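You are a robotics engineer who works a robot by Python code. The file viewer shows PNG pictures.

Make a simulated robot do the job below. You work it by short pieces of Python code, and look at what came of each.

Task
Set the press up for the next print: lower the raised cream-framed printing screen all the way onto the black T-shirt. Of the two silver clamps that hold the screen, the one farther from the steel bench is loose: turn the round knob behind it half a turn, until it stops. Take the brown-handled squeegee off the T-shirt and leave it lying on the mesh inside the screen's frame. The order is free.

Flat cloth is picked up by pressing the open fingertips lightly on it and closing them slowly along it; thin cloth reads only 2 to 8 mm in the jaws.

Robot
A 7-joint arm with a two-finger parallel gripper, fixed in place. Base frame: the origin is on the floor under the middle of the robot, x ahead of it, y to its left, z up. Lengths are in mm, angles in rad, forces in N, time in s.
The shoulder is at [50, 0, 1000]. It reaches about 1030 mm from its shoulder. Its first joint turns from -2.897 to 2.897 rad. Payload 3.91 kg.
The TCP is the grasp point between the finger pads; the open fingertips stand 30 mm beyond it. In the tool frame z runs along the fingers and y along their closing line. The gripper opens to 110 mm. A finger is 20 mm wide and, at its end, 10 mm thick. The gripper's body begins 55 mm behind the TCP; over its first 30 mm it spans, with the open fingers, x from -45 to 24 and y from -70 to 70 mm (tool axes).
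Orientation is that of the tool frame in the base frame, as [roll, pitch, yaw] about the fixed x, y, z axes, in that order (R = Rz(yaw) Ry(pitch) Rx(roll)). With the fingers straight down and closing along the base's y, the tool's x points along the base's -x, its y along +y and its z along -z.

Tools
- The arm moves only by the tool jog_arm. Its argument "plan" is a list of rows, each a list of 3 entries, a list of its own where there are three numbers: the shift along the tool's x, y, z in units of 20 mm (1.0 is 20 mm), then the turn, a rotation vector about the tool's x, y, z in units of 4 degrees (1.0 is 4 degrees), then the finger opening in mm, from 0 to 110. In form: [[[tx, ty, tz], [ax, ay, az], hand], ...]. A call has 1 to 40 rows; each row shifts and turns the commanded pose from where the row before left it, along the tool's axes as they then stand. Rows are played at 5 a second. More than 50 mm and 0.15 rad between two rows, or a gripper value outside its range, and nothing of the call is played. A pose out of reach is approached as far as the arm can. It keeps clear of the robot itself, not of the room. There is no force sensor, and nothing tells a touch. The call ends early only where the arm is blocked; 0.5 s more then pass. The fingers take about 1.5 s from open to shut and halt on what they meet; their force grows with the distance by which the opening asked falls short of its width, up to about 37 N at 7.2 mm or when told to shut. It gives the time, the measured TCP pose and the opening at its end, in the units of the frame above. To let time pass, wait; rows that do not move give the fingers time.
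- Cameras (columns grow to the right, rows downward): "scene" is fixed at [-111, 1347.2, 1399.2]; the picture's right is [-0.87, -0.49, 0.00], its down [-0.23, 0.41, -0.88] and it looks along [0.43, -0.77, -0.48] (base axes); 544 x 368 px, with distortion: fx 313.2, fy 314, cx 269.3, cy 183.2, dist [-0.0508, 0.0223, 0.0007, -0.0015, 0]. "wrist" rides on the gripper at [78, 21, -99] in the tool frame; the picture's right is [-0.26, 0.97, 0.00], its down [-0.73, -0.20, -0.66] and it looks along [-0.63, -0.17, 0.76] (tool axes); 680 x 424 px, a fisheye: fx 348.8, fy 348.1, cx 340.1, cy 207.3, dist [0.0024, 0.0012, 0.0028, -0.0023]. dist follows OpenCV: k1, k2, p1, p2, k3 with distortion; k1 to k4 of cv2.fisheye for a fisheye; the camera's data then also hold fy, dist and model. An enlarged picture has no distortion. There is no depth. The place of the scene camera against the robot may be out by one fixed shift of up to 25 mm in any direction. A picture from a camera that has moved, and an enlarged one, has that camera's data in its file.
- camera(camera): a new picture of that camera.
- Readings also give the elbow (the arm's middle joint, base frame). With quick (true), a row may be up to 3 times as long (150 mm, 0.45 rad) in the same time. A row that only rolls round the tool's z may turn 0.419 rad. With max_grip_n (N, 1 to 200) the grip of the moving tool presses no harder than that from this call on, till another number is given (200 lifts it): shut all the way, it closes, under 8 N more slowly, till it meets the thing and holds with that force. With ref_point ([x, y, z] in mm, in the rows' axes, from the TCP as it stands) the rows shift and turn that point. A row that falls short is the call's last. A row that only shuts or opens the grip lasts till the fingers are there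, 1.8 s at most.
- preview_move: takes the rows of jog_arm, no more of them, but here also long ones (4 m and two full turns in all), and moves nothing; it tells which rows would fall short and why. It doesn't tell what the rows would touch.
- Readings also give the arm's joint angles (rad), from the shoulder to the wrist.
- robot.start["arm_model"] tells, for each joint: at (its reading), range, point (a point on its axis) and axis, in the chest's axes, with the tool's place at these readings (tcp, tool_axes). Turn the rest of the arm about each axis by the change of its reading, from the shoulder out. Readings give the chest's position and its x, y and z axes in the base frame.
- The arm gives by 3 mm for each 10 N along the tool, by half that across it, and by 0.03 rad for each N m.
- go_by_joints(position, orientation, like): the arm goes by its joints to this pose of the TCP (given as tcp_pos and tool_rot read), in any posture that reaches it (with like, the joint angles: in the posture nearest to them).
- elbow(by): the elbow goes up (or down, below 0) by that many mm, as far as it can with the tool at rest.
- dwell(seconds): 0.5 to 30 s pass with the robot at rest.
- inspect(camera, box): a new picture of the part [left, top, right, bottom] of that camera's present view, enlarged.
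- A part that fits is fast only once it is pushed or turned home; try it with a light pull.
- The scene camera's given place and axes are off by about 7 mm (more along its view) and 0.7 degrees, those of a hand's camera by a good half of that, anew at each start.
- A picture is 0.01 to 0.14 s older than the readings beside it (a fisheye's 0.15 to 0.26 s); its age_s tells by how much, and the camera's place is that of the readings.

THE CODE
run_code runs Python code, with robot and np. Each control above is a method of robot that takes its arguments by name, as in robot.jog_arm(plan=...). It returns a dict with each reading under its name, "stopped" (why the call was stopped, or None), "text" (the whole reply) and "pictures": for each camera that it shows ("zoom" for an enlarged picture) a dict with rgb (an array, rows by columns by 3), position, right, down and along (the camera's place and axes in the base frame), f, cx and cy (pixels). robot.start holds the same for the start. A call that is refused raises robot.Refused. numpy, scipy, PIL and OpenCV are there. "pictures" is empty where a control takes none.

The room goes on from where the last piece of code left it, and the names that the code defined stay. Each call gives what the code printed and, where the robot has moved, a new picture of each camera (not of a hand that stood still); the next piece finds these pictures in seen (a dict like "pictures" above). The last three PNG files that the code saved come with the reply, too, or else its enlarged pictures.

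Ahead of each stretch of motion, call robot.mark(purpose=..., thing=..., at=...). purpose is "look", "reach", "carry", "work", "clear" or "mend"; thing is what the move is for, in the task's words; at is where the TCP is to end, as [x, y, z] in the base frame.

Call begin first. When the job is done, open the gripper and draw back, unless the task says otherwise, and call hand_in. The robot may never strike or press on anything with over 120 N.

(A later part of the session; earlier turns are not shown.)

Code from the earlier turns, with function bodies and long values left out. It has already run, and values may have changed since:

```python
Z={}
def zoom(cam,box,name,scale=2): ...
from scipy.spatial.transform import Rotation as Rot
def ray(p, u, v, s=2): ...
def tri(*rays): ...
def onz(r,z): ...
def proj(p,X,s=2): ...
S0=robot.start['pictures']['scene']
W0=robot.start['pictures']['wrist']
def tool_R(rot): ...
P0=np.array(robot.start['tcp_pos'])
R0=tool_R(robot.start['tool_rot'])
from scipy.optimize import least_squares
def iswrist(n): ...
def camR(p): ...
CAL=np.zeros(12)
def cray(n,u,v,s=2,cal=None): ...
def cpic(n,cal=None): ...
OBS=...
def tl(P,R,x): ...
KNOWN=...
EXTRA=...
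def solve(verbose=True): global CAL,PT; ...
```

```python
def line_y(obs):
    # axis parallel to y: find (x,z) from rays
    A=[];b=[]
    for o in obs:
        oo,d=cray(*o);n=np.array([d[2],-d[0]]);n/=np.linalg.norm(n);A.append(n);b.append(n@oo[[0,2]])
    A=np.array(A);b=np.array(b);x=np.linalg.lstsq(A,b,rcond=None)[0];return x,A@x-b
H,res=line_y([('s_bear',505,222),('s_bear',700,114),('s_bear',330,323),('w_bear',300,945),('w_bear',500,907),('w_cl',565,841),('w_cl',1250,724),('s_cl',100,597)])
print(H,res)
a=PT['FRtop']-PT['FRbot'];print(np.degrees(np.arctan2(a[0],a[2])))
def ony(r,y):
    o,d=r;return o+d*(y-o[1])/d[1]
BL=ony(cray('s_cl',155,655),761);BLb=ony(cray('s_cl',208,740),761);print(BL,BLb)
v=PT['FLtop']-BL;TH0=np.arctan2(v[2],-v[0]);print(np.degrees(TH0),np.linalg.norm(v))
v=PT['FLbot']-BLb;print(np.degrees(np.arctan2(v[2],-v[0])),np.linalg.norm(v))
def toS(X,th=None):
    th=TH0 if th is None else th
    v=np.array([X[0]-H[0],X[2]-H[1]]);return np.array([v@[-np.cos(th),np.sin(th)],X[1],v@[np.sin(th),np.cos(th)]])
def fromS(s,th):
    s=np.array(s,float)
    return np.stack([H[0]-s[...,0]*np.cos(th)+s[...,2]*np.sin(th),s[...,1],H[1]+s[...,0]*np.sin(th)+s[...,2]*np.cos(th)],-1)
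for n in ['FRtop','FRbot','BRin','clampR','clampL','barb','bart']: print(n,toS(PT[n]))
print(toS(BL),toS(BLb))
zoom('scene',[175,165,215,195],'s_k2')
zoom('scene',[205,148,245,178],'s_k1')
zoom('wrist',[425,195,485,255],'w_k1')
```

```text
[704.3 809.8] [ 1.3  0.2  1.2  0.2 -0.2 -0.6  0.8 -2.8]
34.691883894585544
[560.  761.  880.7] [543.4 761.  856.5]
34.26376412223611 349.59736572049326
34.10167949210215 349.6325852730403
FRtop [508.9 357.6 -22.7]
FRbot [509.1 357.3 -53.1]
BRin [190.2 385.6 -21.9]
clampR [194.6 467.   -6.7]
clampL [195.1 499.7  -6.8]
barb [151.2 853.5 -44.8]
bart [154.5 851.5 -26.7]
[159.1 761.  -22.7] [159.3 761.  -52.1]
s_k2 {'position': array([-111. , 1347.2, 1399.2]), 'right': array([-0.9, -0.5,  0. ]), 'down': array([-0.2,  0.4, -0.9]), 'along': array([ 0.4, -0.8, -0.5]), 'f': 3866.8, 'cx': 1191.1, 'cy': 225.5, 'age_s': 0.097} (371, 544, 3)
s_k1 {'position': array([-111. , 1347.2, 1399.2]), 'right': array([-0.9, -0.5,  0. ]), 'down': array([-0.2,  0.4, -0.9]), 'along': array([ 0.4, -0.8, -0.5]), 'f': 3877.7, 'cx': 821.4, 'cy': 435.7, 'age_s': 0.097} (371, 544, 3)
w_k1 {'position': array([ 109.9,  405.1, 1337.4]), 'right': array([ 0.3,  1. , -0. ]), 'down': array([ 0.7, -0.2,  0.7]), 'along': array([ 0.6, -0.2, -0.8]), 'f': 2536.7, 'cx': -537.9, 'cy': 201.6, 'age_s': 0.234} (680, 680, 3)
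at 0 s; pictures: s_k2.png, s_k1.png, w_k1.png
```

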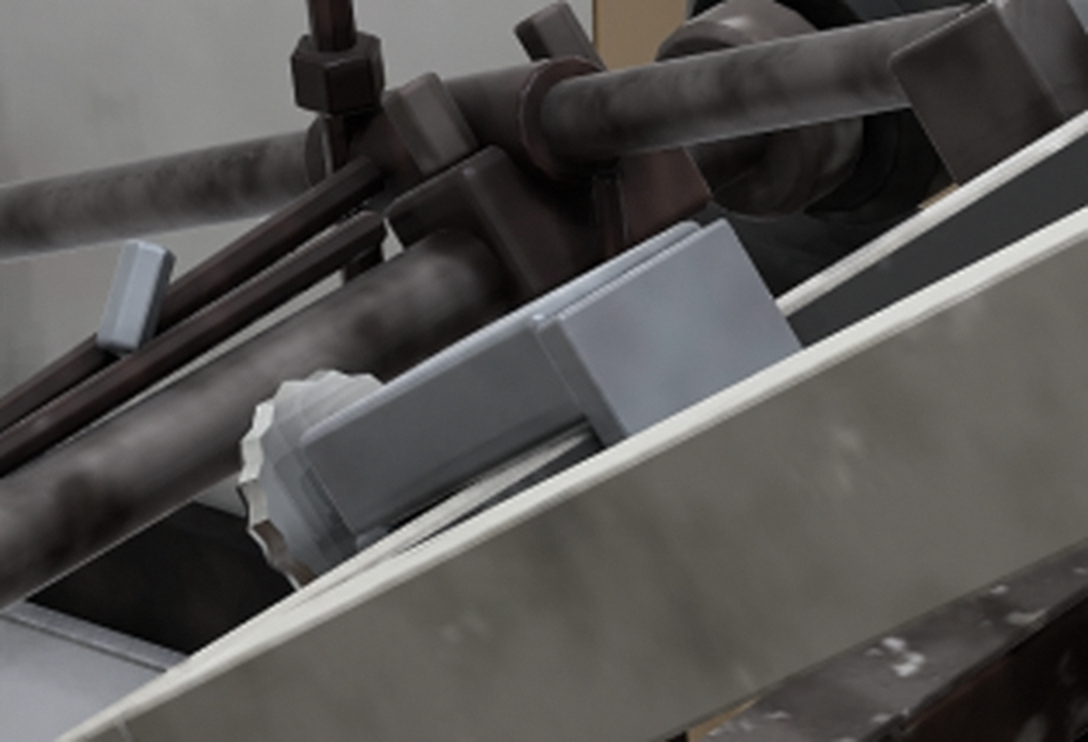

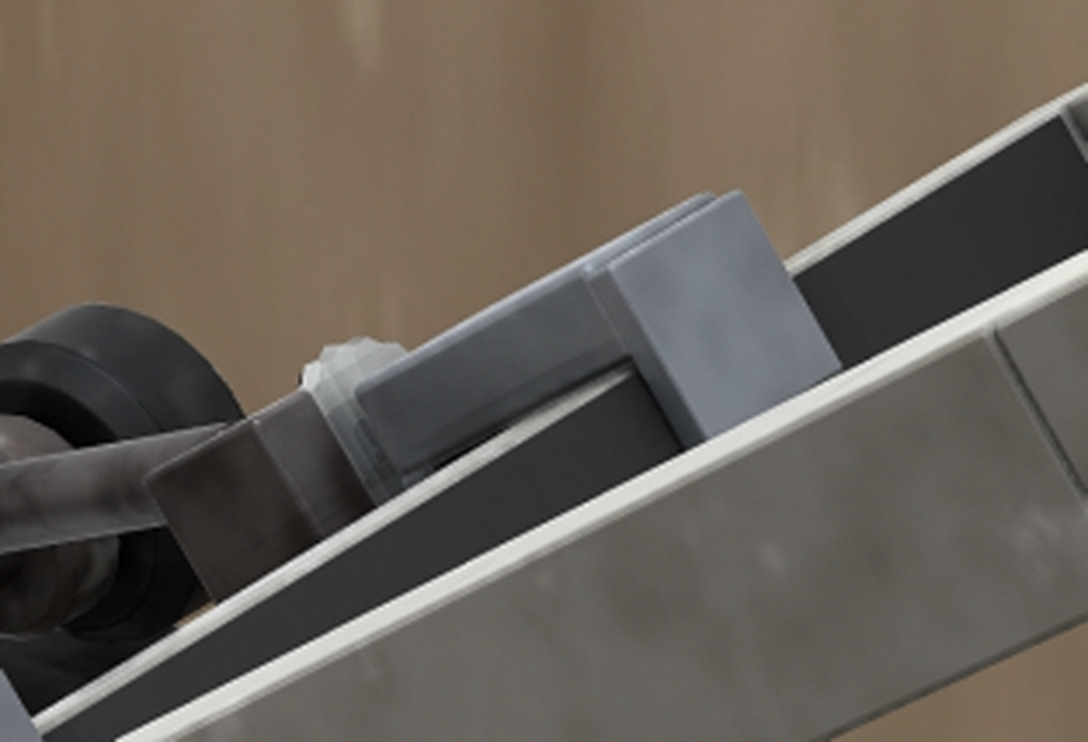

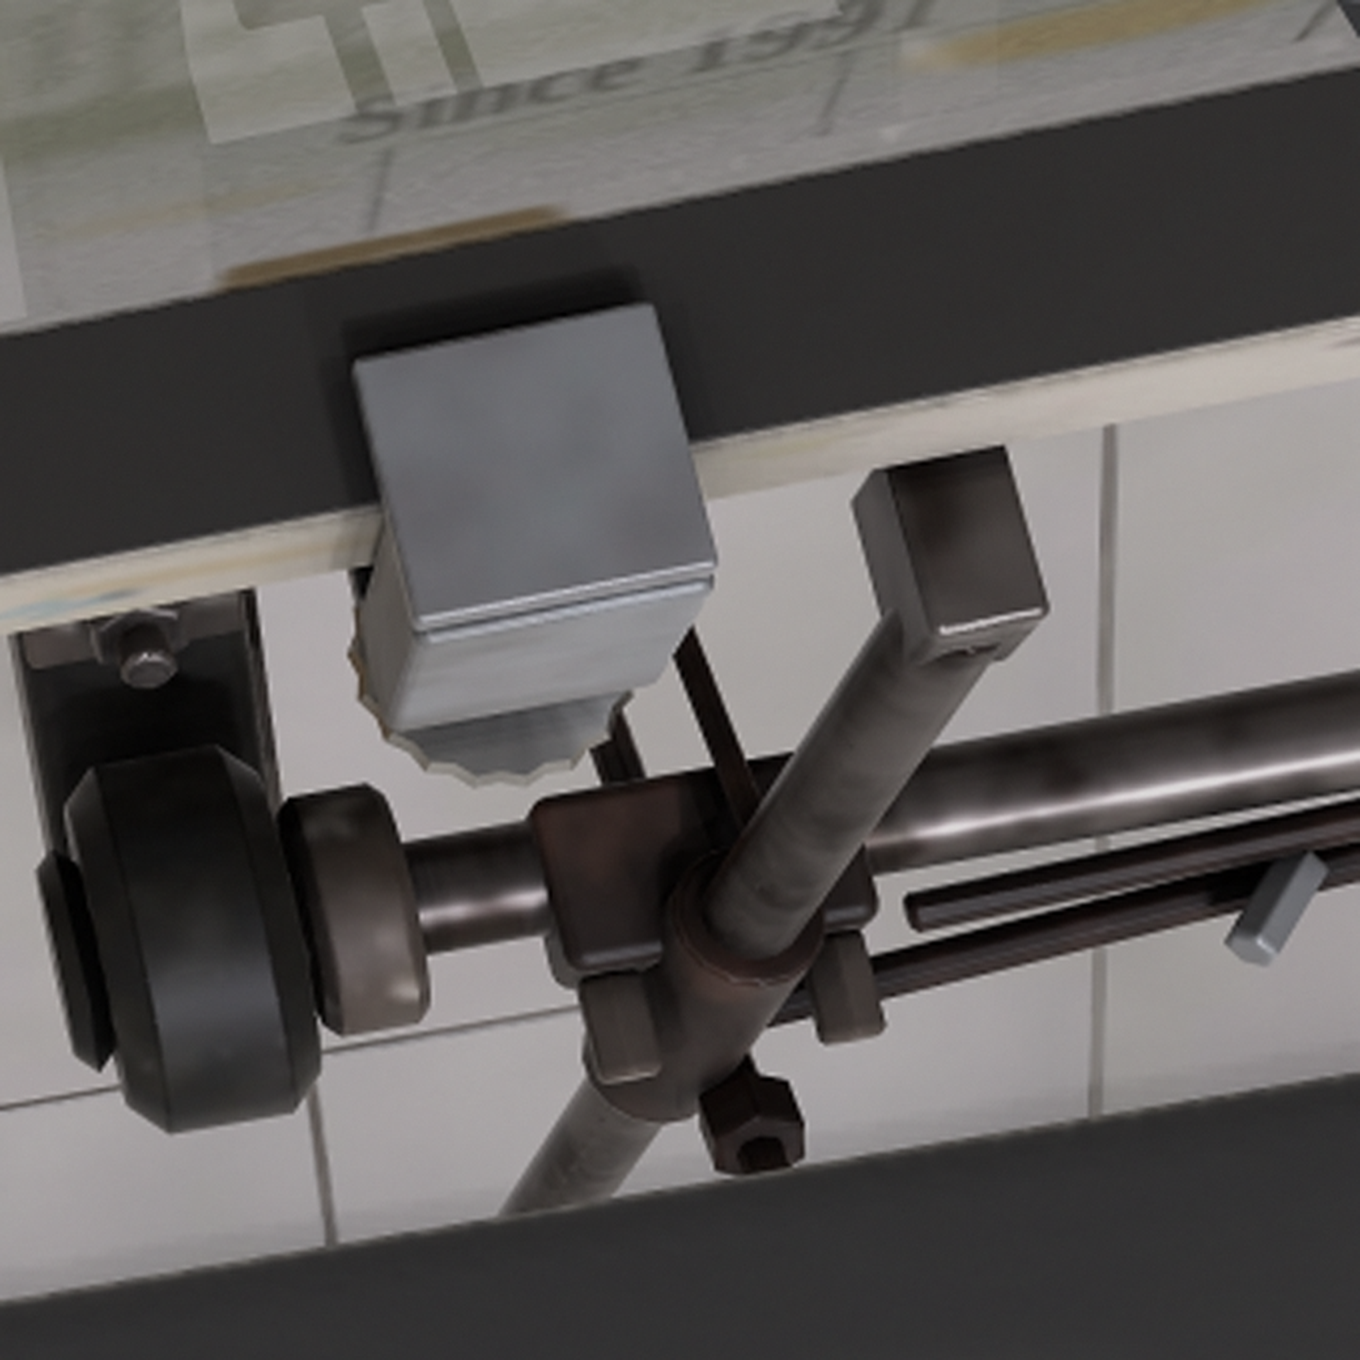

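```python
def T(*obs):
    X,r=tri(*[cray(*o) for o in obs]);return X,r
for n,o in {'blockTR':[('s_k1',303,389),('w_k1',940,632)],'blockTL':[('s_k1',255,420),('w_k1',1047,608)],'blockback':[('s_k1',147,478),('w_k1',1010,652)],
 'clampback':[('s_k1',355,392),('w_k1',652,683)],'hexR':[('s_k2',545,15),('w_k1',625,1065)],'hexL':[('s_k2',412,88),('w_k1',853,1028)],'silver':[('s_k2',146,250),('w_k1',1252,948)]}.items():
    X,r=T(*o);print(n,X,toS(X),r)
def onS(r,idx,val,th=None):
    o,d=r;a=toS(o,th);b=toS(o+d,th)-a;return a+b*(val-a[idx])/b[idx]
teeth=[(349,657),(360,700),(384,739),(425,770),(477,785),(528,784),(574,768),(612,738),(633,698)]
def circ(P):
    P=np.array(P);A=np.c_[2*P,np.ones(len(P))];x=np.linalg.lstsq(A,(P**2).sum(1),rcond=None)[0];return x[:2],np.sqrt(x[2]+x[:2]@x[:2])
for s in (140,135,130,125,120,115,110):
    P=[onS(cray('w_k1',*t),0,s)[1:] for t in teeth];c,r=circ(P)
    P2=[onS(cray('s_k1',*t),0,s)[1:] for t in [(322,360),(342,346),(372,340),(398,345)]]
    P3=[onS(cray('s_k2',*t),0,s)[1:] for t in [(300,585),(272,560),(253,525),(247,487),(255,440),(275,400),(300,382),(333,373),(362,376)]]
    print(s,c,round(r,1),np.degrees(np.arctan2(*(np.array(P)-c).T)).round(0),[round(float(np.linalg.norm(p-c)),1) for p in P2],circ(P3))
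print(ony(cray('S0',418,374,3),520),toS(ony(cray('S0',418,374,3),520)),toS(ony(cray('S0',488,523,3),520)), toS(ony(cray('s_cl',286,250),530)))
```

```text
blockTR [575.2 529.2 897.4] [156.  529.2  -0.3] [0.2, 0.2]
blockTL [574.5 541.4 897.5] [156.7 541.4  -0.7] [0.2, 0.2]
blockback [596.1 541.6 883. ] [130.7 541.6  -0.4] [0.1, 0.1]
clampback [590.8 499.  881.7] [134.3 499.   -4.5] [0.3, 0.3]
hexR [705.  499.6 847.2] [ 20.5 499.6  31.3] [0.3, 0.3]
hexL [704.9 531.2 847.4] [ 20.7 531.2  31.4] [0.1, 0.1]
silver [708.6 587.4 842.3] [ 14.7 587.4  29.3] [0.0, 0.0]
140 [480.9 -11. ] 17.4 [-98. -79. -61. -41. -19.   1.  20.  39.  58.] [29.3, 24.9, 19.1, 14.1] (array([674.9, -15.6]), np.float64(17.710409432686266))
135 [481.5 -11.9] 17.5 [-98. -79. -61. -41. -19.   1.  20.  39.  58.] [24.9, 21.0, 15.7, 11.2] (array([671. , -15.8]), np.float64(17.814041233802755))
130 [482.1 -12.8] 17.7 [-98. -79. -61. -41. -19.   1.  20.  39.  58.] [21.1, 18.0, 13.9, 10.8] (array([667.1, -16. ]), np.float64(17.917673034918995))
125 [482.7 -13.6] 17.8 [-98. -79. -61. -41. -19.   1.  20.  39.  58.] [18.2, 16.3, 14.3, 13.0] (array([663.2, -16.2]), np.float64(18.021304836030144))
120 [483.3 -14.5] 17.9 [-98. -79. -61. -41. -19.   1.  20.  39.  58.] [16.7, 16.5, 16.7, 17.0] (array([659.3, -16.3]), np.float64(18.124936637186067))
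115 [483.9 -15.4] 18.1 [-98. -79. -61. -41. -19.   1.  20.  39.  58.] [17.0, 18.5, 20.4, 21.7] (array([655.4, -16.5]), np.float64(18.228568438279034))
110 [484.5 -16.2] 18.2 [-98. -79. -61. -41. -19.   1.  20.  39.  58.] [19.0, 21.7, 24.8, 26.7] (array([651.4, -16.7]), np.float64(18.332200239397423))
[973.9 520.  980.8] [-126.6  520.   293.1] [-167.3  520.    70.3] [ 28.7 530.   73. ]
at 0 s; pictures: none, as the robot has not moved
```

```python
u=(PT['bl2']-PT['bl1']+PT['hb2']-PT['hb1']);u[2]=0;u/=np.linalg.norm(u);w=np.array([u[1],-u[0],0]);print(u*1000,w*1000)
SQu,SQw=u,w
def sq(X): return np.array([(X-PT['bl1'])@w,(X-PT['bl1'])@u,X[2]])
for n in ['bl1','bl2','hb1','hb2','riv1','riv2','riv3']: print(n,sq(PT[n]))
for o,z in [(('s_sq',220,433),783),(('s_sq',654,93),783),(('w_edge',312,710),783)]: print(o,sq(onz(cray(*o),z)))
def onu(r,val):
    o,d=r;return o+d*(val-(o-PT['bl1'])@u)/(d@u)
for o in [('s_sq',188,440),('s_sq',193,465),('s_sq',205,487),('s_sq',228,505),('s_sq',322,582),('s_sq',328,517),('s_sq',382,562),('s_sq',379,625),('s_sq',383,590),('s_sq',381,615),('s_sq',467,657),('s_sq',466,680)]:
    print(o,sq(onu(cray(*o),164)))

# motion helpers
CMD={'p':P0.copy(),'R':R0.copy(),'w':110.}
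def rows_from(poses,start=None):
    p,R=(CMD['p'],CMD['R']) if start is None else start
    rows=[]
    for q,Q,wd in poses:
        t=R.T@(q-p)/20; a=Rot.from_matrix(R.T@Q).as_rotvec()/np.radians(4)
        rows.append([[float(x) for x in t],[float(x) for x in a],float(wd)]);p,R=q,Q
    return rows
def ease(n):
    t=np.arange(1,n+1)/n; return 0.5*(t*t*(3-2*t))+0.5*t
def slerp(Ra,Rb,t): return Ra@Rot.from_rotvec(t*Rot.from_matrix(Ra.T@Rb).as_rotvec()).as_matrix()
def bez(pts,t):
    pts=[np.array(p,float) for p in pts]
    while len(pts)>1: pts=[a*(1-t)+b*t for a,b in zip(pts[:-1],pts[1:])]
    return pts[0]
def path(ctrl,Rb,wb,n=None,vmax=42,amax=0.135,start=None,rspan=(0,1),wspan=(0,1)):
    pa,Ra,wa=(CMD['p'],CMD['R'],CMD['w']) if start is None else start
    pts=[pa]+list(ctrl)
    cl=lambda t,s:min(1,max(0,(t-s[0])/(s[1]-s[0])))
    for k in ([n] if n else range(1,80)):
        ps=[(bez(pts,t),slerp(Ra,Rb,cl(t,rspan)),wa+(wb-wa)*cl(t,wspan)) for t in ease(k)]
        r=rows_from(ps,(pa,Ra))
        if max(np.linalg.norm(x[0]) for x in r)*20<=vmax and max(np.linalg.norm(x[1]) for x in r)*np.radians(4)<=amax: break
    return ps
LAST=None
def play(poses,**kw):
    global LAST
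    r=robot.jog_arm(plan=rows_from(poses),**kw)
    CMD['p'],CMD['R'],CMD['w']=poses[-1][0].copy(),poses[-1][1].copy(),poses[-1][2]
    LAST=r;Rm=tool_R(r['tool_rot'])
    print(len(poses),'rows; stopped',r['stopped'],'t',r['time'],'tcp',r['tcp_pos'],'err',np.array(r['tcp_pos'])-CMD['p'],'roterr deg',np.degrees(Rot.from_matrix(Rm@CMD['R'].T).as_rotvec()).round(2).tolist(),'w',r['width'],'q',r['joint angles'],'elbow',r['elbow'])
    return r
def prev(poses,start=None):
    r=robot.preview_move(plan=rows_from(poses,start));print(r['text']);return r
def Rbar(th):
    y=np.array([-np.cos(th),0,np.sin(th)]);z=-np.array([np.sin(th),0,np.cos(th)]);return np.stack([np.cross(y,z),y,z],1)
YB=560
pre=fromS([494,YB,50],TH0)
ps=path([pre+np.array([10,-40,50]),pre],Rbar(TH0),60)
print(pre,len(ps))
arc=[(fromS([494,YB,-11],t),Rbar(t),60) for t in np.linspace(TH0,0,8)]
prev(ps+arc)
```

```text
[278.4 960.5   0. ] [ 960.5 -278.4    0. ]
bl1 [  0.    0.  774.4]
bl2 [ -0.  164.7 775.3]
hb1 [ 42.4   0.8 781.4]
hb2 [ 42.4 164.  782.9]
riv1 [ 34.5  27.6 782.8]
riv2 [ 34.7  82.7 783. ]
riv3 [ 34.7 137.5 782.9]
('s_sq', 220, 433) [ 75.8 164.4 783. ]
('s_sq', 654, 93) [ 75.4   1.8 783. ]
('w_edge', 312, 710) [ 76.7   1.6 783. ]
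('s_sq', 188, 440) [ 86.4 164.  771.7]
('s_sq', 193, 465) [ 84.6 164.  764.8]
('s_sq', 205, 487) [ 80.6 164.  760.8]
('s_sq', 228, 505) [ 73.  164.  761.1]
('s_sq', 322, 582) [ 42.9 164.  761. ]
('s_sq', 328, 517) [ 42.1 164.  783.1]
('s_sq', 382, 562) [ 25.7 164.  782.5]
('s_sq', 379, 625) [ 25.4 164.  762.1]
('s_sq', 383, 590) [ 24.9 164.  774.1]
('s_sq', 381, 615) [ 25.  164.  765.8]
('s_sq', 467, 657) [  0.3 164.  774.3]
('s_sq', 466, 680) [  0.  164.  767.1]
[ 324.2  560.  1129.3] 16
every row is in reach
at 0 s; pictures: scene, wrist
```

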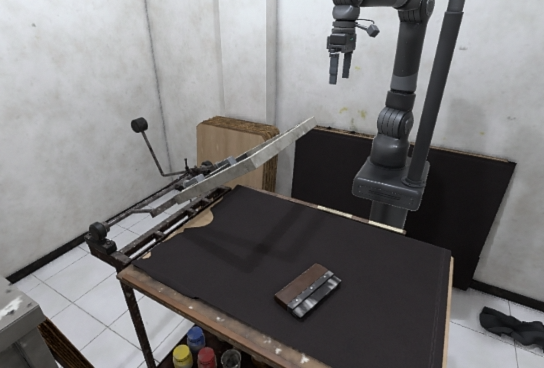

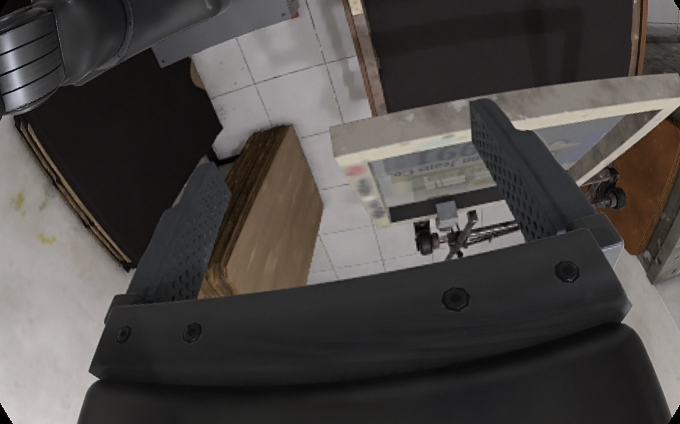

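```python
G=fromS([494,YB,-11],TH0)
robot.mark(purpose='reach',thing='front bar of the cream-framed printing screen',at=G.round(0).tolist())
r=play(ps)
```

```text
16 rows; stopped None t 3.6 tcp [323.4, 560.1, 1129.1] err [-0.8  0.1 -0.2] roterr deg [-0.17, 0.09, 0.05] w 59.9 q [-0.897, 0.637, 0.12, 1.073, 0.431, 1.761, -0.555] elbow [220.8, 224.3, 1315.1]
at 4 s; pictures: scene, wrist
```

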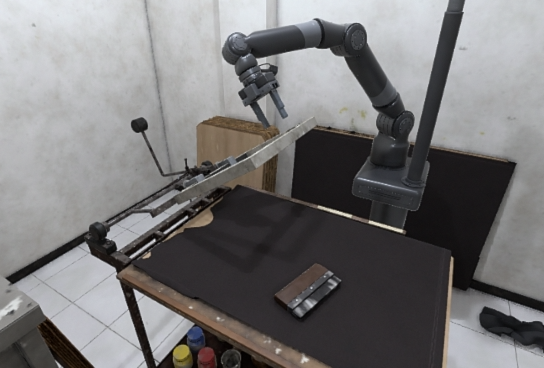

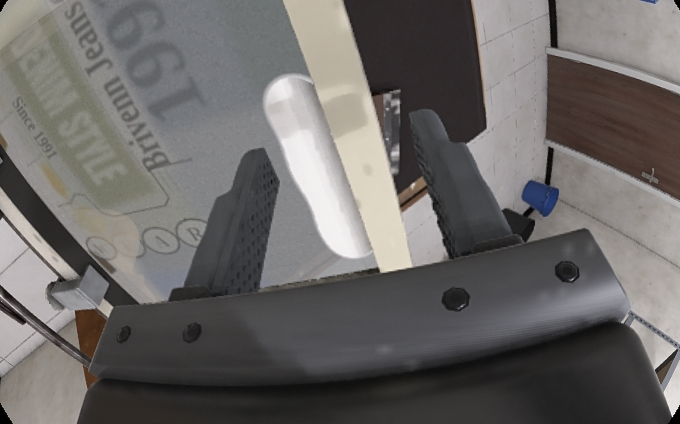

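```python
Z['W1']=seen['wrist']
for uv in [(283,0),(346,0),(315,90),(368,88),(380,272),(412,268)]:
    print(uv,onS(cray('W1',*uv,1),2,-22.7))
for uv in [(288,74),(263,100),(285,150),(315,225),(350,258),(313,85)]:
    print('ink',uv,onS(cray('W1',*uv,1),2,-50))
zoom('wrist',[240,50,420,280],'w_ink')
zoom('wrist',[20,240,140,340],'w_cl2')
```

```text
(283, 0) [483.2 497.2 -22.7]
(346, 0) [511.  505.5 -22.7]
(315, 90) [484.2 546.3 -22.7]
(368, 88) [510.5 552.2 -22.7]
(380, 272) [489.2 698.2 -22.7]
(412, 268) [514.1 700.6 -22.7]
ink (288, 74) [467.4 541.9 -50. ]
ink (263, 100) [447.2 553.3 -50. ]
ink (285, 150) [448.1 591.2 -50. ]
ink (315, 225) [446.9 661.4 -50. ]
ink (350, 258) [463.9 706.5 -50. ]
ink (313, 85) [479.3 552.8 -50. ]
w_ink {'position': array([ 363.2,  482.3, 1223.4]), 'right': array([-0.8,  0.3,  0.5]), 'down': array([0.5, 0.7, 0.4]), 'along': array([-0.3,  0.6, -0.7]), 'f': 947.1, 'cx': 371.6, 'cy': 473.4, 'age_s': 0.221} (680, 680, 3)
w_cl2 {'position': array([ 363.2,  482.3, 1223.4]), 'right': array([-0.8,  0.3,  0.5]), 'down': array([0.5, 0.7, 0.4]), 'along': array([-0.3,  0.6, -0.7]), 'f': 895.8, 'cx': 1259.8, 'cy': 30.9, 'age_s': 0.221} (680, 680, 3)
at 4 s; pictures: w_ink.png, w_cl2.png
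```

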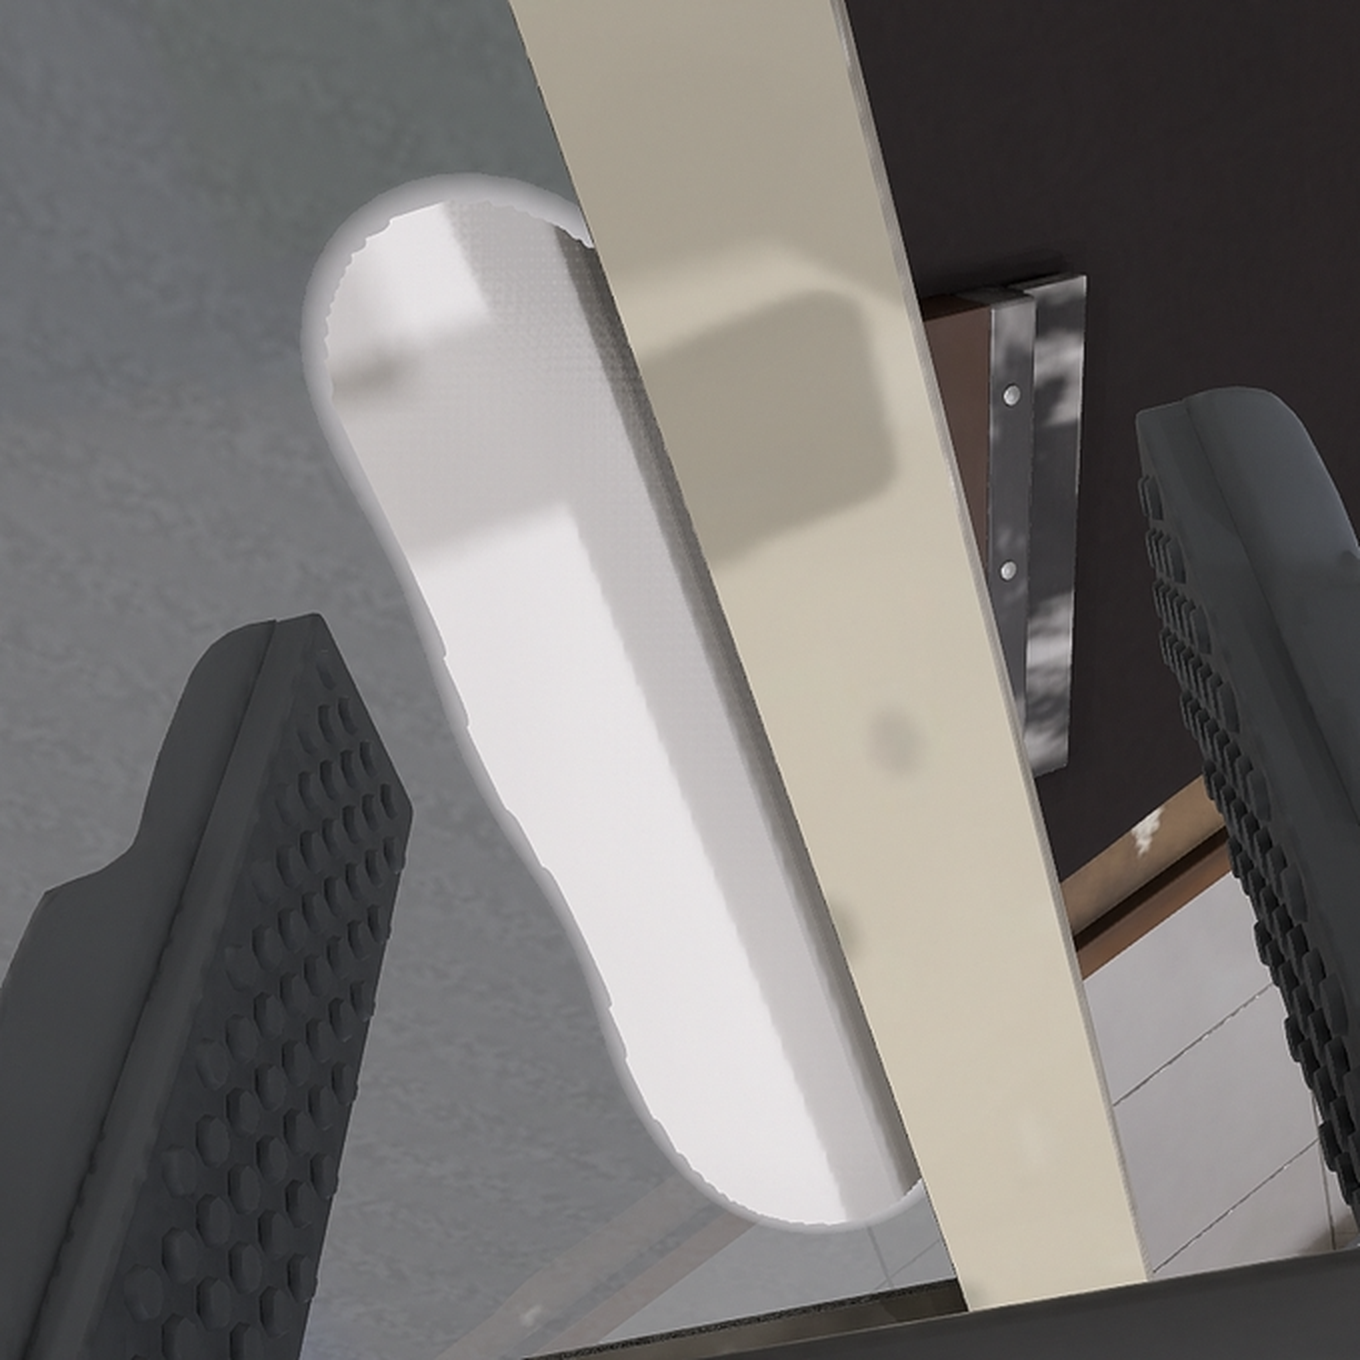

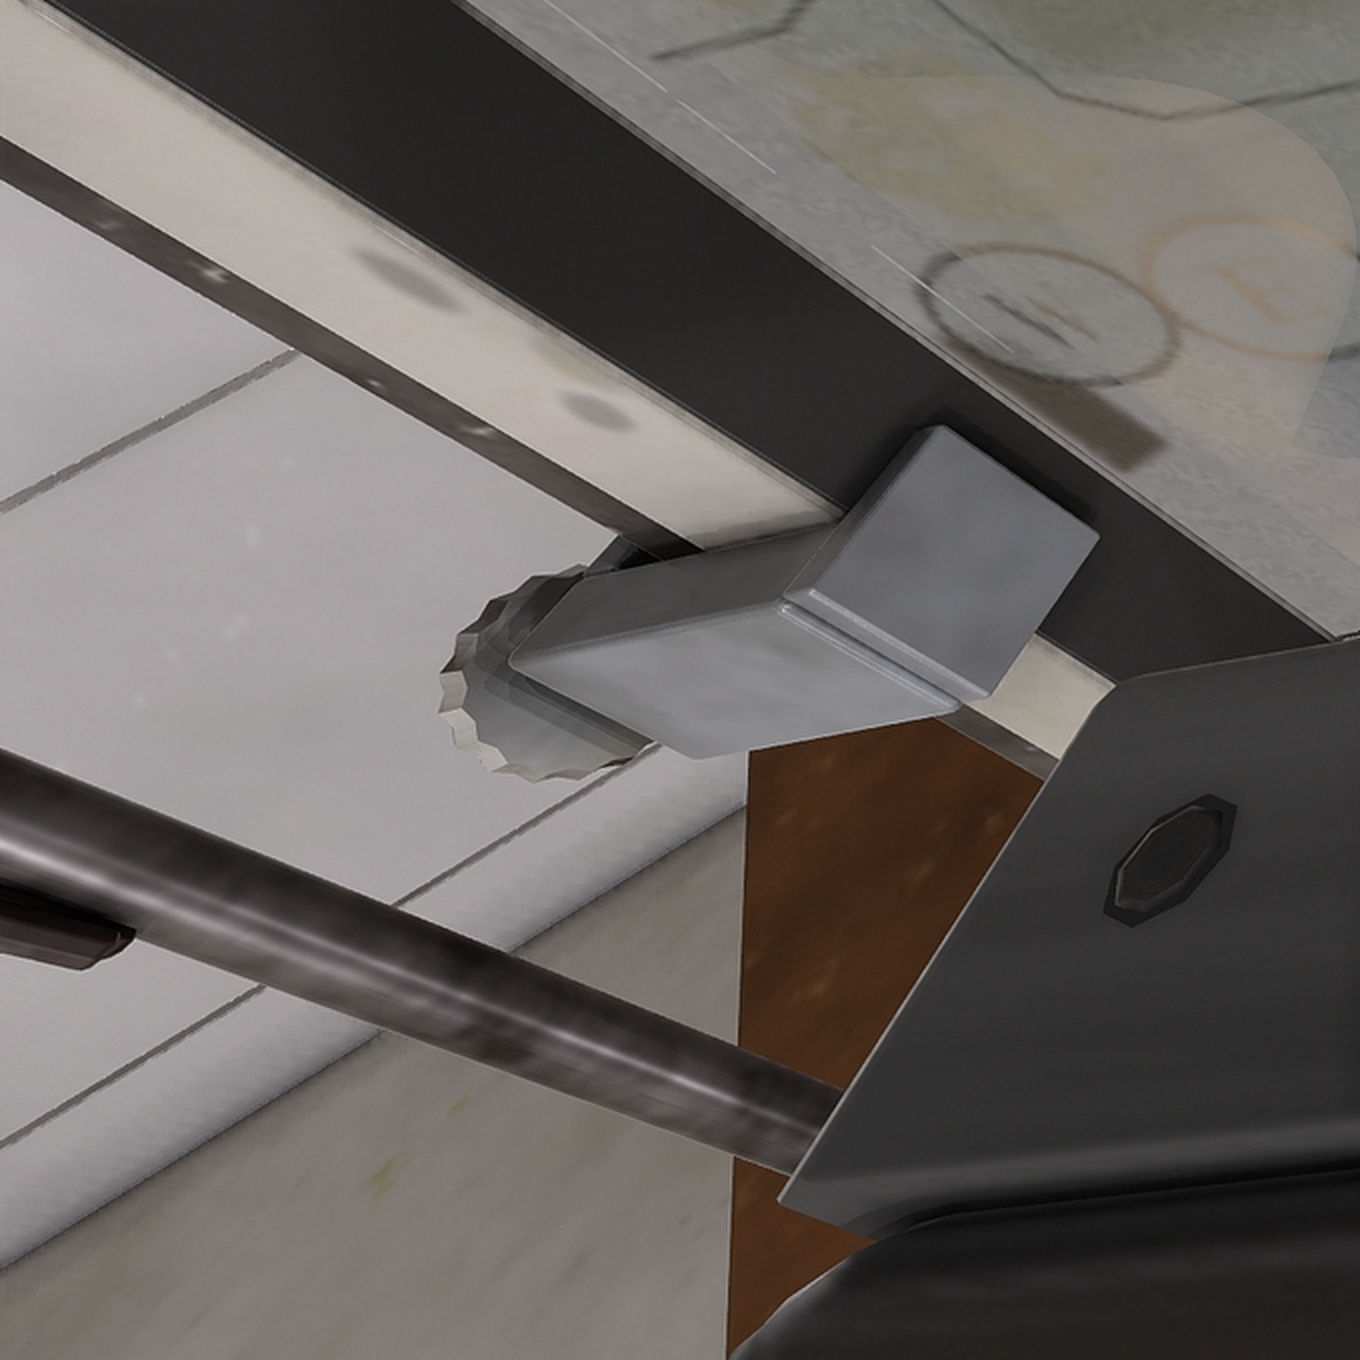

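```python
OBS['riv1'].append(('w_ink',1011,395));OBS['riv2'].append(('w_ink',1008,570));OBS['bl1'].append(('w_ink',1086,276));OBS['bl2'].append(('w_ink',1067,767))
OBS['spot2'].append(('w_ink',1146,828))
OBS['c2TL']=[('s_k2',560,315),('w_cl2',990,695)]
OBS['c2TR']=[('s_k2',722,220),('w_cl2',808,592)]
OBS['c2back']=[('s_k2',300,442),('w_cl2',692,757)]
solve()
Hold=H.copy()
H,res=line_y([('s_bear',505,222),('s_bear',700,114),('s_bear',330,323),('w_bear',300,945),('w_bear',500,907),('w_cl',565,841),('w_cl',1250,724),('w_cl2',60,835),('w_cl2',700,1087)]);print(H,res)
BL=ony(cray('s_cl',155,655),PT['FLtop'][1]);v=PT['FLtop']-BL;TH0=np.arctan2(v[2],-v[0]);print(np.degrees(TH0))
for n in ['FRtop','FRbot','BRin','clampR','clampL','c2TL','c2TR','c2back']: print(n,toS(PT[n]))
for uv in [(510,0),(845,0),(720,600),(990,560),(968,1310),(1152,1280)]: print(uv,onS(cray('w_ink',*uv),2,toS(PT['FRtop'])[2]))
```

```text
cost 1012.6571838507348 scene [-0.01, 0.51, 0.06] [ 9.3 -9.5 73.3] wrist [-0.07, -0.01, 0.66] [ 0.3 -2.  11.4]
FRtop [ 264.1  360.3 1088. ] [0.3, 0.3]
FRbot [ 247.9  360.2 1064.7] [0.5, 0.5]
FLtop [ 267.2  737.5 1088.7] [0.5, 0.5]
FLbot [ 251.1  738.1 1065.3] [0.2, 0.2]
BRin [512.  384.4 921. ] [0.0, 0.0]
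clampR [517.  460.6 935.5] [0.1, 0.1]
clampL [516.8 491.2 935.8] [0.3, 0.3]
tape1 [207.5 401.9 793.7] [0.6, 0.6]
tape2 [207.6 418.3 793.4] [0.5, 0.5]
riv1 [ 67.4 727.2 813.4] [0.4, 0.8, 1.0]
riv2 [ 81.9 776.2 814.1] [0.2, 0.3, 0.3]
riv3 [ 96.7 824.9 813.7] [0.1, 0.1]
bl1 [ 29.2 711.7 805.3] [0.4, 0.7, 0.8]
bl2 [ 72.4 858.8 807.7] [0.7, 1.2, 1.5]
hb1 [ 67.1 700.7 812. ] [0.0, 0.0]
hb2 [110.7 846.6 813.9] [0.4, 0.4]
spot [309.1 940.2 784.3] [0.4, 0.4]
spot2 [234.7 931.7 784.1] [75.6, 51.6, 102.2]
stud [624.  910.6 835. ] [0.5, 0.5]
plate [617.3 925.  820.5] [0.7, 0.7]
barb [533.2 821.8 884.5] [0.5, 0.5]
bart [540.1 819.8 900.3] [0.4, 0.4]
c2TL [511.3 662.3 941.7] [0.2, 0.2]
c2TR [511.8 632.6 941.9] [0.9, 0.9]
c2back [557.1 662.7 912.3] [0.2, 0.2]
[2.9, 2.0, 0.9, 0.7, 1.1, 1.1, 3.0, 2.9]
[638.7 867.4] [-1.1 -2.3 -0.9  2.9  2.7 -0.5  1.8 -1.  -1.6]
34.07217704226454
FRtop [433.9 360.3 -27.1]
FRbot [434.2 360.2 -55.5]
BRin [135.  384.4 -26.6]
clampR [138.9 460.6 -11.8]
clampL [139.3 491.2 -11.6]
c2TL [147.1 662.3  -9.8]
c2TR [146.8 632.6  -9.3]
c2back [ 92.7 662.7  -8.6]
(510, 0) [399.9 522.4 -27.1]
(845, 0) [424.7 529.2 -27.1]
(720, 600) [401.1 577.3 -27.1]
(990, 560) [426.6 580.  -27.1]
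(968, 1310) [403.4 689.2 -27.1]
(1152, 1280) [427.7 689.7 -27.1]
at 4 s; pictures: none, as the robot has not moved
```

```python
OBS['spot2'].pop();CAL=np.zeros(12)
solve()
H,res=line_y([('s_bear',505,222),('s_bear',700,114),('s_bear',330,323),('w_bear',300,945),('w_bear',500,907),('w_cl',565,841),('w_cl',1250,724),('w_cl2',60,835),('w_cl2',700,1087)]);print(H,res)
BL=ony(cray('s_cl',155,655),PT['FLtop'][1]);v=PT['FLtop']-BL;TH0=np.arctan2(v[2],-v[0]);print(np.degrees(TH0))
for n in ['FRtop','FRbot','BRin','clampR','clampL','c2TL','c2TR','c2back']: print(n,toS(PT[n]))
for uv in [(510,0),(845,0),(720,600),(990,560),(968,1310),(1152,1280)]: print(uv,onS(cray('w_ink',*uv),2,toS(PT['FRtop'])[2]))
```

```text
cost 47.20884944539456 scene [-0.14, 0.37, -0.18] [ 8.9 -5.7 57.5] wrist [0.09, 0.1, 0.45] [-1.3 -0.9 10.6]
FRtop [ 265.9  358.6 1085. ] [0.3, 0.3]
FRbot [ 249.4  358.4 1061.3] [0.5, 0.5]
FLtop [ 267.8  742.3 1085.6] [0.3, 0.3]
FLbot [ 251.4  742.8 1061.8] [0.0, 0.0]
BRin [517.9 384.  913.9] [0.0, 0.0]
clampR [522.8 461.6 928.6] [0.1, 0.1]
clampL [522.5 492.7 928.9] [0.2, 0.2]
tape1 [207.5 400.5 785.2] [0.4, 0.4]
tape2 [207.5 417.2 784.9] [0.4, 0.4]
riv1 [ 63.3 730.7 805.5] [0.1, 0.3, 0.3]
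riv2 [ 77.8 780.8 806.3] [0.5, 0.4, 0.8]
riv3 [ 92.9 830.7 805.8] [0.0, 0.0]
bl1 [ 24.4 714.8 797.5] [0.1, 0.2, 0.2]
bl2 [ 67.9 864.9 799.6] [1.0, 1.6, 2.1]
hb1 [ 63.2 704.1 804.2] [0.2, 0.2]
hb2 [107.1 852.8 805.9] [0.5, 0.5]
spot [308.9 949.2 775. ] [0.3, 0.3]
spot2 [234.1 940.9 774.9] [0.7, 0.7]
stud [629.9 920.5 825.8] [0.3, 0.3]
plate [623.1 935.1 811. ] [0.5, 0.5]
barb [537.9 829.5 876.5] [0.7, 0.7]
bart [545.  827.5 892.6] [0.5, 0.5]
c2TL [516.2 667.2 935.2] [0.3, 0.3]
c2TR [517.  636.9 935.4] [0.9, 0.9]
c2back [563.  667.8 905.1] [0.4, 0.4]
[2.3, 1.7, 0.5, 0.8, 2.1, 1.9, 1.2, 1.4]
[648.9 856.1] [-1.  -2.1 -0.8  2.4  2.2 -0.1  1.9 -0.7 -1.7]
34.260128719870266
FRtop [445.3 358.6 -26.4]
FRbot [445.6 358.4 -55.3]
BRin [140.7 384.  -26. ]
clampR [145.  461.6 -11.1]
clampL [145.4 492.7 -11. ]
c2TL [154.2 667.2  -9.3]
c2TR [153.6 636.9  -8.7]
c2back [ 98.6 667.8  -7.8]
(510, 0) [412.7 522.6 -26.4]
(845, 0) [437.9 529.4 -26.4]
(720, 600) [414.1 578.4 -26.4]
(990, 560) [440.1 581.  -26.4]
(968, 1310) [417.  691.7 -26.4]
(1152, 1280) [441.6 692.1 -26.4]
at 4 s; pictures: none, as the robot has not moved
```

```python
NEW={k:OBS[k].pop() for k in ['riv1','riv2','bl1','bl2']}
C2={k:OBS.pop(k) for k in ['c2TL','c2TR','c2back']}
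CAL=np.zeros(12);solve(False);print(CAL)
for k,o in NEW.items(): print(k,o,proj(cpic(o[0]),PT[k]))
H,res=line_y([('s_bear',505,222),('s_bear',700,114),('s_bear',330,323),('w_bear',300,945),('w_bear',500,907),('w_cl',565,841),('w_cl',1250,724),('w_cl2',60,835),('w_cl2',700,1087)]);print(H,res)
BL=ony(cray('s_cl',155,655),PT['FLtop'][1]);v=PT['FLtop']-BL;TH0=np.arctan2(v[2],-v[0]);print(np.degrees(TH0))
for k,o in C2.items():
    X,r=T(*o);print(k,X,toS(X),r)
for n in ['FRtop','FRbot','BRin','clampR','clampL']: print(n,toS(PT[n]))
for uv in [(510,0),(845,0),(720,600),(990,560),(968,1310),(1152,1280)]: print(uv,onS(cray('w_ink',*uv),2,toS(PT['FRtop'])[2]))
print(Z['w_ink']['position'],Z['W1']['position'],r)
zoom('scene',[225,60,305,140],'s_gr1')
P1=np.array(LAST['tcp_pos']);R1=tool_R(LAST['tool_rot'])
for y in (30,-30):
    for x in (-10,10): print(x,y,proj(cpic('s_gr1'),tl(P1,R1,[x,y,30])),proj(cpic('w_ink'),tl(P1,R1,[x,y,30])))
```

```text
[ 0.   0.  -0.   0.4 13.5 11.8  0.   0.   0.  -1.1  0.   5.4]
riv1 ('w_ink', 1011, 395) [[984.3 418.8]]
riv2 ('w_ink', 1008, 570) [[976.9 593.6]]
bl1 ('w_ink', 1086, 276) [[1059.   301.5]]
bl2 ('w_ink', 1067, 767) [[1030.7  787.9]]
[671.3 836.3] [-1.4 -2.4 -1.5  2.3  1.9  1.6  2.8 -1.1 -2.4]
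34.263526255210785
c2TL [531.6 681.7 918.4] [161.6 681.7 -10.7] [1.3, 1.3]
c2TR [532.8 649.  918.1] [160.6 649.  -10.3] [0.8, 0.8]
c2back [581.5 682.1 886.6] [102.5 682.1  -9. ] [0.9, 0.9]
FRtop [466.7 357.6 -25.9]
FRbot [466.9 357.3 -56.3]
BRin [148.  385.6 -25.2]
clampR [152.4 467.   -9.9]
clampL [152.9 499.7 -10. ]
(510, 0) [441.8 522.  -25.9]
(845, 0) [468.4 529.  -25.9]
(720, 600) [443.6 580.5 -25.9]
(990, 560) [470.9 583.1 -25.9]
(968, 1310) [447.3 699.5 -25.9]
(1152, 1280) [473.1 699.7 -25.9]
[ 363.2  482.3 1223.4] [ 363.2  482.3 1223.4] [0.9, 0.9]
s_gr1 {'position': array([-111. , 1347.2, 1399.2]), 'right': array([-0.9, -0.5,  0. ]), 'down': array([-0.2,  0.4, -0.9]), 'along': array([ 0.4, -0.8, -0.5]), 'f': 1436.5, 'cx': 291.2, 'cy': 568.9, 'age_s': 0.085} (371, 544, 3)
-10 30 [[707.5 550. ]] [[1162.9  651.8]]
10 30 [[736.7 533.6]] [[1130.7  418.4]]
-10 -30 [[567.6 629.6]] [[436.7 811.2]]
10 -30 [[597.9 612.6]] [[342.8 607.7]]
at 4 s; pictures: s_gr1.png
```

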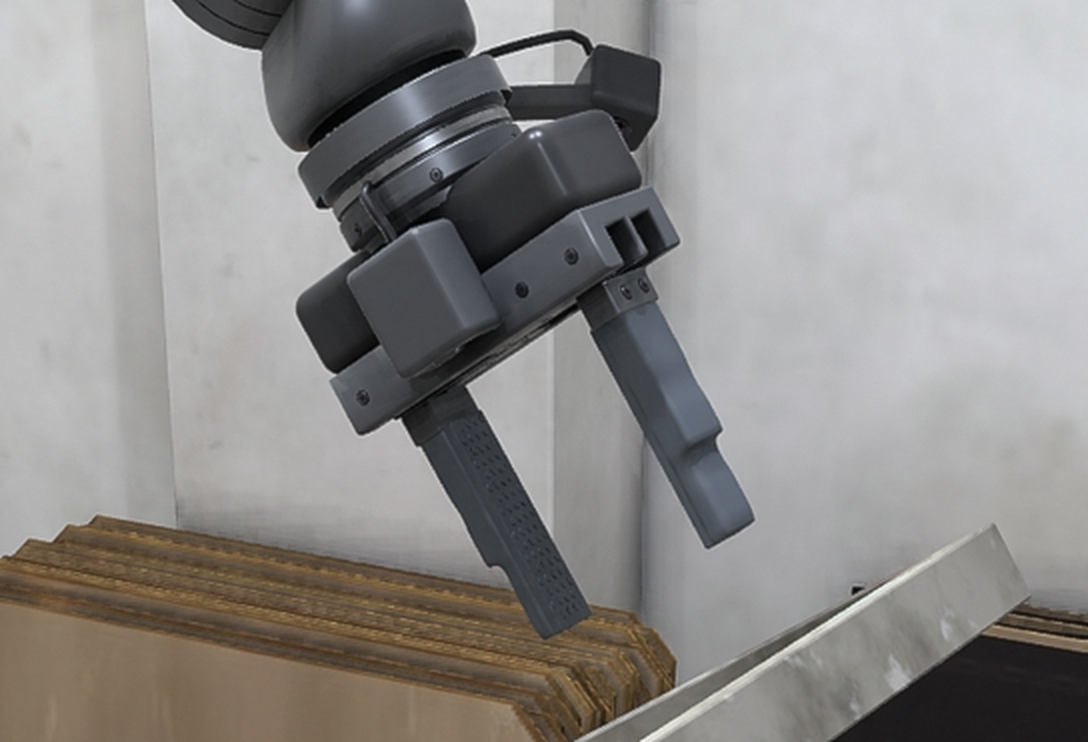

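```python
for k,o in NEW.items(): OBS[k].append(o)
OBS.update(C2)
KNOWN+=[(('s_gr1',708,549),tl(P1,R1,[-10,38,30])*0+tl(P1,R1,[-10,30,30]),1.5),(('s_gr1',591,616),tl(P1,R1,[10,-30,30]),1.0),(('s_gr1',560,634),tl(P1,R1,[-10,-30,30]),1.0)]
KNOWN+=[(('w_ink',1135,410),tl(P1,R1,[10,30,30]),1.0),(('w_ink',320,613),tl(P1,R1,[10,-30,30]),1.0),(('w_ink',413,808),tl(P1,R1,[-10,-30,30]),1.0)]
# lines parallel to y: name of point they pass through
LINES=[('FRtop',('w_ink',845,0)),('FRtop',('w_ink',1152,1280)),('FRtop',('w_ink',990,560))]
CAL=np.zeros(18) # scene rot,pos ; wrist rot,pos ; scene f,cx,cy ; wrist f,cx,cy
POSE={}
def key(n): return tuple(np.round(Z[n]['position'],0))
def adj(dc,k,w):
    # focal scale on the ray (angle scale for fisheye)
    if w:
        th=np.arccos(dc[2]);s=np.hypot(dc[0],dc[1]);t2=th*(1+k)
        return np.array([dc[0]/s*np.sin(t2),dc[1]/s*np.sin(t2),np.cos(t2)])
    v=np.array([dc[0]*(1+k),dc[1]*(1+k),dc[2]]);return v/np.linalg.norm(v)
def cray(n,u,v,s=2,cal=None):
    cal=CAL if cal is None else cal
    p=Z[n];o,d=ray(p,u,v,s);Rc=camR(p);w=iswrist(n)
    c=cal[6:12] if w else cal[:6]
    dd=Rc@Rot.from_rotvec(c[:3]).as_matrix()@adj(Rc.T@d,cal[13] if w else cal[12],w)
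    oo=o+Rc@c[3:6]
    if w and key(n) in POSE:
        e=POSE[key(n)];dd=Rot.from_rotvec(e[:3]).apply(dd);oo=oo+e[3:]
    return oo,dd
def solve(verbose=True,sf=0.01,sp=0.002):
    global CAL,PT,POSE
    names=list(OBS);base={}
    allo=[o for n in names for o in OBS[n]]+[k[0] for k in KNOWN]+[l[1] for l in LINES]
    keys=sorted({key(o[0]) for o in allo if iswrist(o[0])})
    for o in allo:
        p=Z[o[0]];oo,d=ray(p,*o[1:]);Rc=camR(p);w=iswrist(o[0]);base[o]=(oo,Rc,Rc.T@d,w,keys.index(key(o[0])) if w else -1)
    X0=np.concatenate([tri(*[cray(*o) for o in OBS[n]])[0] for n in names]);m=14+6*len(keys)
    def f(x,rep=False):
        cal=x[:14];E=x[14:m].reshape(-1,6);X={n:x[m+3*i:m+3+3*i] for i,n in enumerate(names)}
        Rs=Rot.from_rotvec(cal[:3]).as_matrix();Rw=Rot.from_rotvec(cal[6:9]).as_matrix();RE=Rot.from_rotvec(E[:,:3].copy()).as_matrix()
        def rr(o,noise=True):
            oo,Rc,dc,w,i=base[o]
            if not w: return oo+Rc@cal[3:6],Rc@(Rs@adj(dc,cal[12],w))
            o2=oo+Rc@cal[9:12];d=Rc@(Rw@adj(dc,cal[13],w))
            return (o2+E[i,3:],RE[i]@d) if noise else (o2,d)
        cr=lambda a,b:np.array([a[1]*b[2]-a[2]*b[1],a[2]*b[0]-a[0]*b[2],a[0]*b[1]-a[1]*b[0]])
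        r=[cal[:3]/0.009,cal[3:6]/13,cal[6:9]/0.006,cal[9:12]/np.array([3,3,5]),cal[12:14]/sf,(E/np.array([sp]*3+[0.7]*3)).ravel()]
        for n in names:
            for o in OBS[n]:
                oo,d=rr(o);v=X[n]-oo
                r.append(cr(v,d)/np.hypot(0.0006*np.linalg.norm(v),0.4 if iswrist(o[0]) else 0.1))
        for o,Xk,s in KNOWN:
            oo,d=rr(o,False);r.append(cr(Xk-oo,d)/s)
        for n,o in LINES:
            oo,d=rr(o);nn=np.array([d[2],0,-d[0]]);r.append([(X[n]-oo)@nn/np.linalg.norm(nn)/0.7])
        r.append(np.array([e(X) for e in EXTRA]))
        return np.concatenate(r)
    x0=np.concatenate([CAL[:14],np.zeros(6*len(keys)),X0])
    s=least_squares(f,x0,x_scale='jac',loss='soft_l1',f_scale=2,max_nfev=60)
    CAL=s.x[:14];POSE={k:s.x[14+6*i:20+6*i] for i,k in enumerate(keys)};PT={n:s.x[m+3*i:m+3+3*i] for i,n in enumerate(names)}
    print('cost',round(s.cost,1),'scene',np.degrees(CAL[:3]).round(2).tolist(),CAL[3:6],'wrist',np.degrees(CAL[6:9]).round(2).tolist(),CAL[9:12],'f%',(CAL[12:14]*100).round(2).tolist())
    for k,e in POSE.items(): print('  pose',np.degrees(e[:3]).round(2).tolist(),e[3:])
    if verbose:
        for n in names: print(n,PT[n],tri(*[cray(*o) for o in OBS[n]])[1])
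        print([round(float(np.linalg.norm(np.cross(X-cray(*o)[0],cray(*o)[1]))),1) for o,X,s_ in KNOWN])
EXTRA.append(lambda X:(X['FRtop'][0]-X['FLtop'][0])/0.7)
solve()
print(onz(cray('w_bear',585,1000),PT['stud'][2]))
H,res=line_y([('s_bear',505,222),('s_bear',700,114),('s_bear',330,323),('w_bear',300,945),('w_bear',500,907),('w_cl',565,841),('w_cl',1250,724),('w_cl2',60,835),('w_cl2',700,1087)]);print(H,res)
```

```text
cost 33.8 scene [-0.11, 0.15, -0.35] [ 4.3  8.6 24.4] wrist [-0.1, -0.2, 0.3] [ 0.3 -0.8  9.1] f% [0.61, 0.67]
  pose [0.06, 0.04, 0.25] [-0.1  0.1  0.2]
  pose [-0.11, -0.08, -0.75] [ 0.3  0.2 -0.8]
FRtop [ 270.1  358.1 1078.9] [0.1, 0.1]
FRbot [ 253.   357.7 1054.1] [0.2, 0.2]
FLtop [ 270.1  757.2 1078.9] [0.3, 0.3]
FLbot [ 253.1  757.6 1054.1] [0.0, 0.0]
BRin [533.3 384.6 900.2] [0.1, 0.1]
clampR [537.9 465.7 915.5] [0.0, 0.0]
clampL [537.4 498.3 915.8] [0.3, 0.3]
tape1 [208.9 400.2 765.8] [0.2, 0.2]
tape2 [208.8 417.7 765.4] [0.2, 0.2]
riv1 [ 56.8 744.  787. ] [0.1, 0.2, 0.1]
riv2 [ 71.9 796.4 787.6] [0.2, 0.2, 0.4]
riv3 [ 87.2 848.5 787.3] [0.0, 0.0]
bl1 [ 16.2 727.4 778.8] [0.1, 0.2, 0.1]
bl2 [ 61.3 884.3 780.7] [0.2, 0.7, 0.7]
hb1 [ 56.9 716.5 785.7] [0.3, 0.3]
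hb2 [101.8 871.7 787.5] [0.4, 0.4]
spot [311.6 973.1 755. ] [0.2, 0.2]
spot2 [233.7 964.1 755. ] [0.8, 0.8]
stud [646.8 945.2 807.8] [0.4, 0.4]
plate [639.5 960.4 792.3] [0.6, 0.6]
barb [551.4 849.8 860.6] [0.7, 0.7]
bart [558.7 847.8 877.4] [0.6, 0.6]
c2TL [533.8 675.7 918.6] [0.1, 0.1]
c2TR [534.6 643.5 918.4] [0.2, 0.2]
c2back [584.6 675.5 886.3] [0.3, 0.3]
[0.5, 0.3, 0.3, 0.4, 0.7, 0.3, 1.4, 1.1, 2.4, 0.4, 0.4, 1.6, 2.3, 2.9]
[735.  943.4 807.8]
[685.4 825.5] [-0.4 -1.4 -0.4  1.   0.6  0.4  1.6 -0.9 -0.6]
at 4 s; pictures: none, as the robot has not moved
```

```python
solve(False,sp=0.005)
st2=onz(cray('w_bear',585,1000),PT['stud'][2]);print(PT['stud'],st2,PT['riv2'],PT['FRtop'])
H=np.array([692.,820.])
BL=ony(cray('s_cl',155,655),PT['FLtop'][1]);v=PT['FLtop']-BL;TH0=np.arctan2(v[2],-v[0]);print(np.degrees(TH0))
ntop=toS(PT['FRtop'])[2];print(toS(PT['FRtop']),toS(PT['FRbot']))
def lray(n,*a):
    global POSE
    sv=POSE;POSE={};r=cray(n,*a);POSE=sv;return r
e=[onS(lray('w_ink',*uv),2,ntop) for uv in [(510,0),(845,0),(720,600),(990,560)]];print(np.array(e))
SB=(e[0][0]+e[1][0])/2;NB=ntop-16+30;YB=520;print(SB,NB)
```

```text
cost 21.9 scene [-0.01, 0.23, -0.36] [ 2.9 10.4 18.2] wrist [-0.03, -0.07, 0.29] [ 0.1 -0.5  7.6] f% [-0.11, 0.24]
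  pose [0.16, 0.06, 0.31] [-0.  -0.1  0.1]
  pose [-0.25, -0.07, -1.05] [-0.   0.1 -0.1]
[644.9 945.7 808.7] [732.6 943.8 808.7] [ 71.8 797.2 787.6] [ 269.9  359.  1079. ]
34.296830738781495
[494.6 359.  -23.9] [494.9 358.7 -53.9]
[[468.7 522.5 -23.9]
 [494.9 529.6 -23.9]
 [470.2 580.4 -23.9]
 [497.1 583.  -23.9]]
481.8144546165628 -9.901473476263078
at 4 s; pictures: none, as the robot has not moved
```

```python
G=fromS([SB,YB,NB],TH0)
robot.mark(purpose='reach',thing='front bar of the cream-framed printing screen',at=G.round(0).tolist())
ps=path([fromS([SB,YB,35],TH0),G],Rbar(TH0),50,n=5)
ps.append((G,Rbar(TH0),0))
r=play(ps)
```

```text
6 rows; stopped None t 6.1 tcp [289.1, 520.0, 1083.4] err [0.7 0.  0.1] roterr deg [-0.17, 0.06, 0.05] w 25.9 q [-0.883, 0.513, 0.134, 1.398, 0.431, 1.578, -0.634] elbow [197.8, 188.2, 1347.0]
at 6 s; pictures: scene, wrist
```

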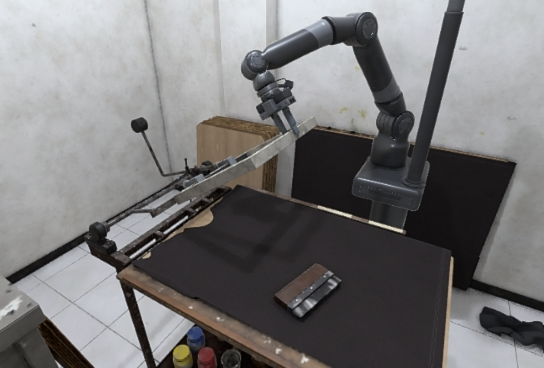

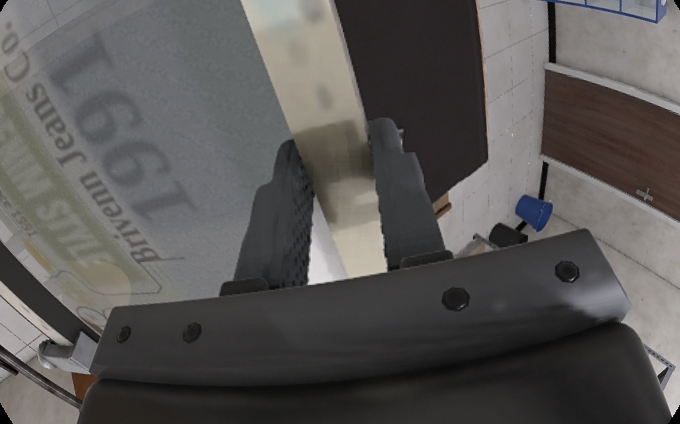

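```python
robot.mark(purpose='work',thing='lower the printing screen onto the black T-shirt',at=fromS([SB,YB,NB],0).round(0).tolist())
def arc(t0,t1,n,w=0,S=None): 
    return [(fromS([SB,YB,NB],t),Rbar(t),w) for t in t0+(t1-t0)*ease(n)]
T1=np.radians(14)
r=play(arc(TH0,T1,9))
print(toS(np.array(r['tcp_pos']),T1))
```

```text
9 rows; stopped None t 8.3 tcp [223.4, 520.5, 925.4] err [ 1.3  0.5 -1.6] roterr deg [0.4, -0.5, -0.24] w 25.9 q [-1.105, 0.489, 0.079, 1.78, 0.225, 0.97, -0.529] elbow [150.1, 207.2, 1353.7]
[480.2 520.5 -11.1]
at 8 s; pictures: scene, wrist
```

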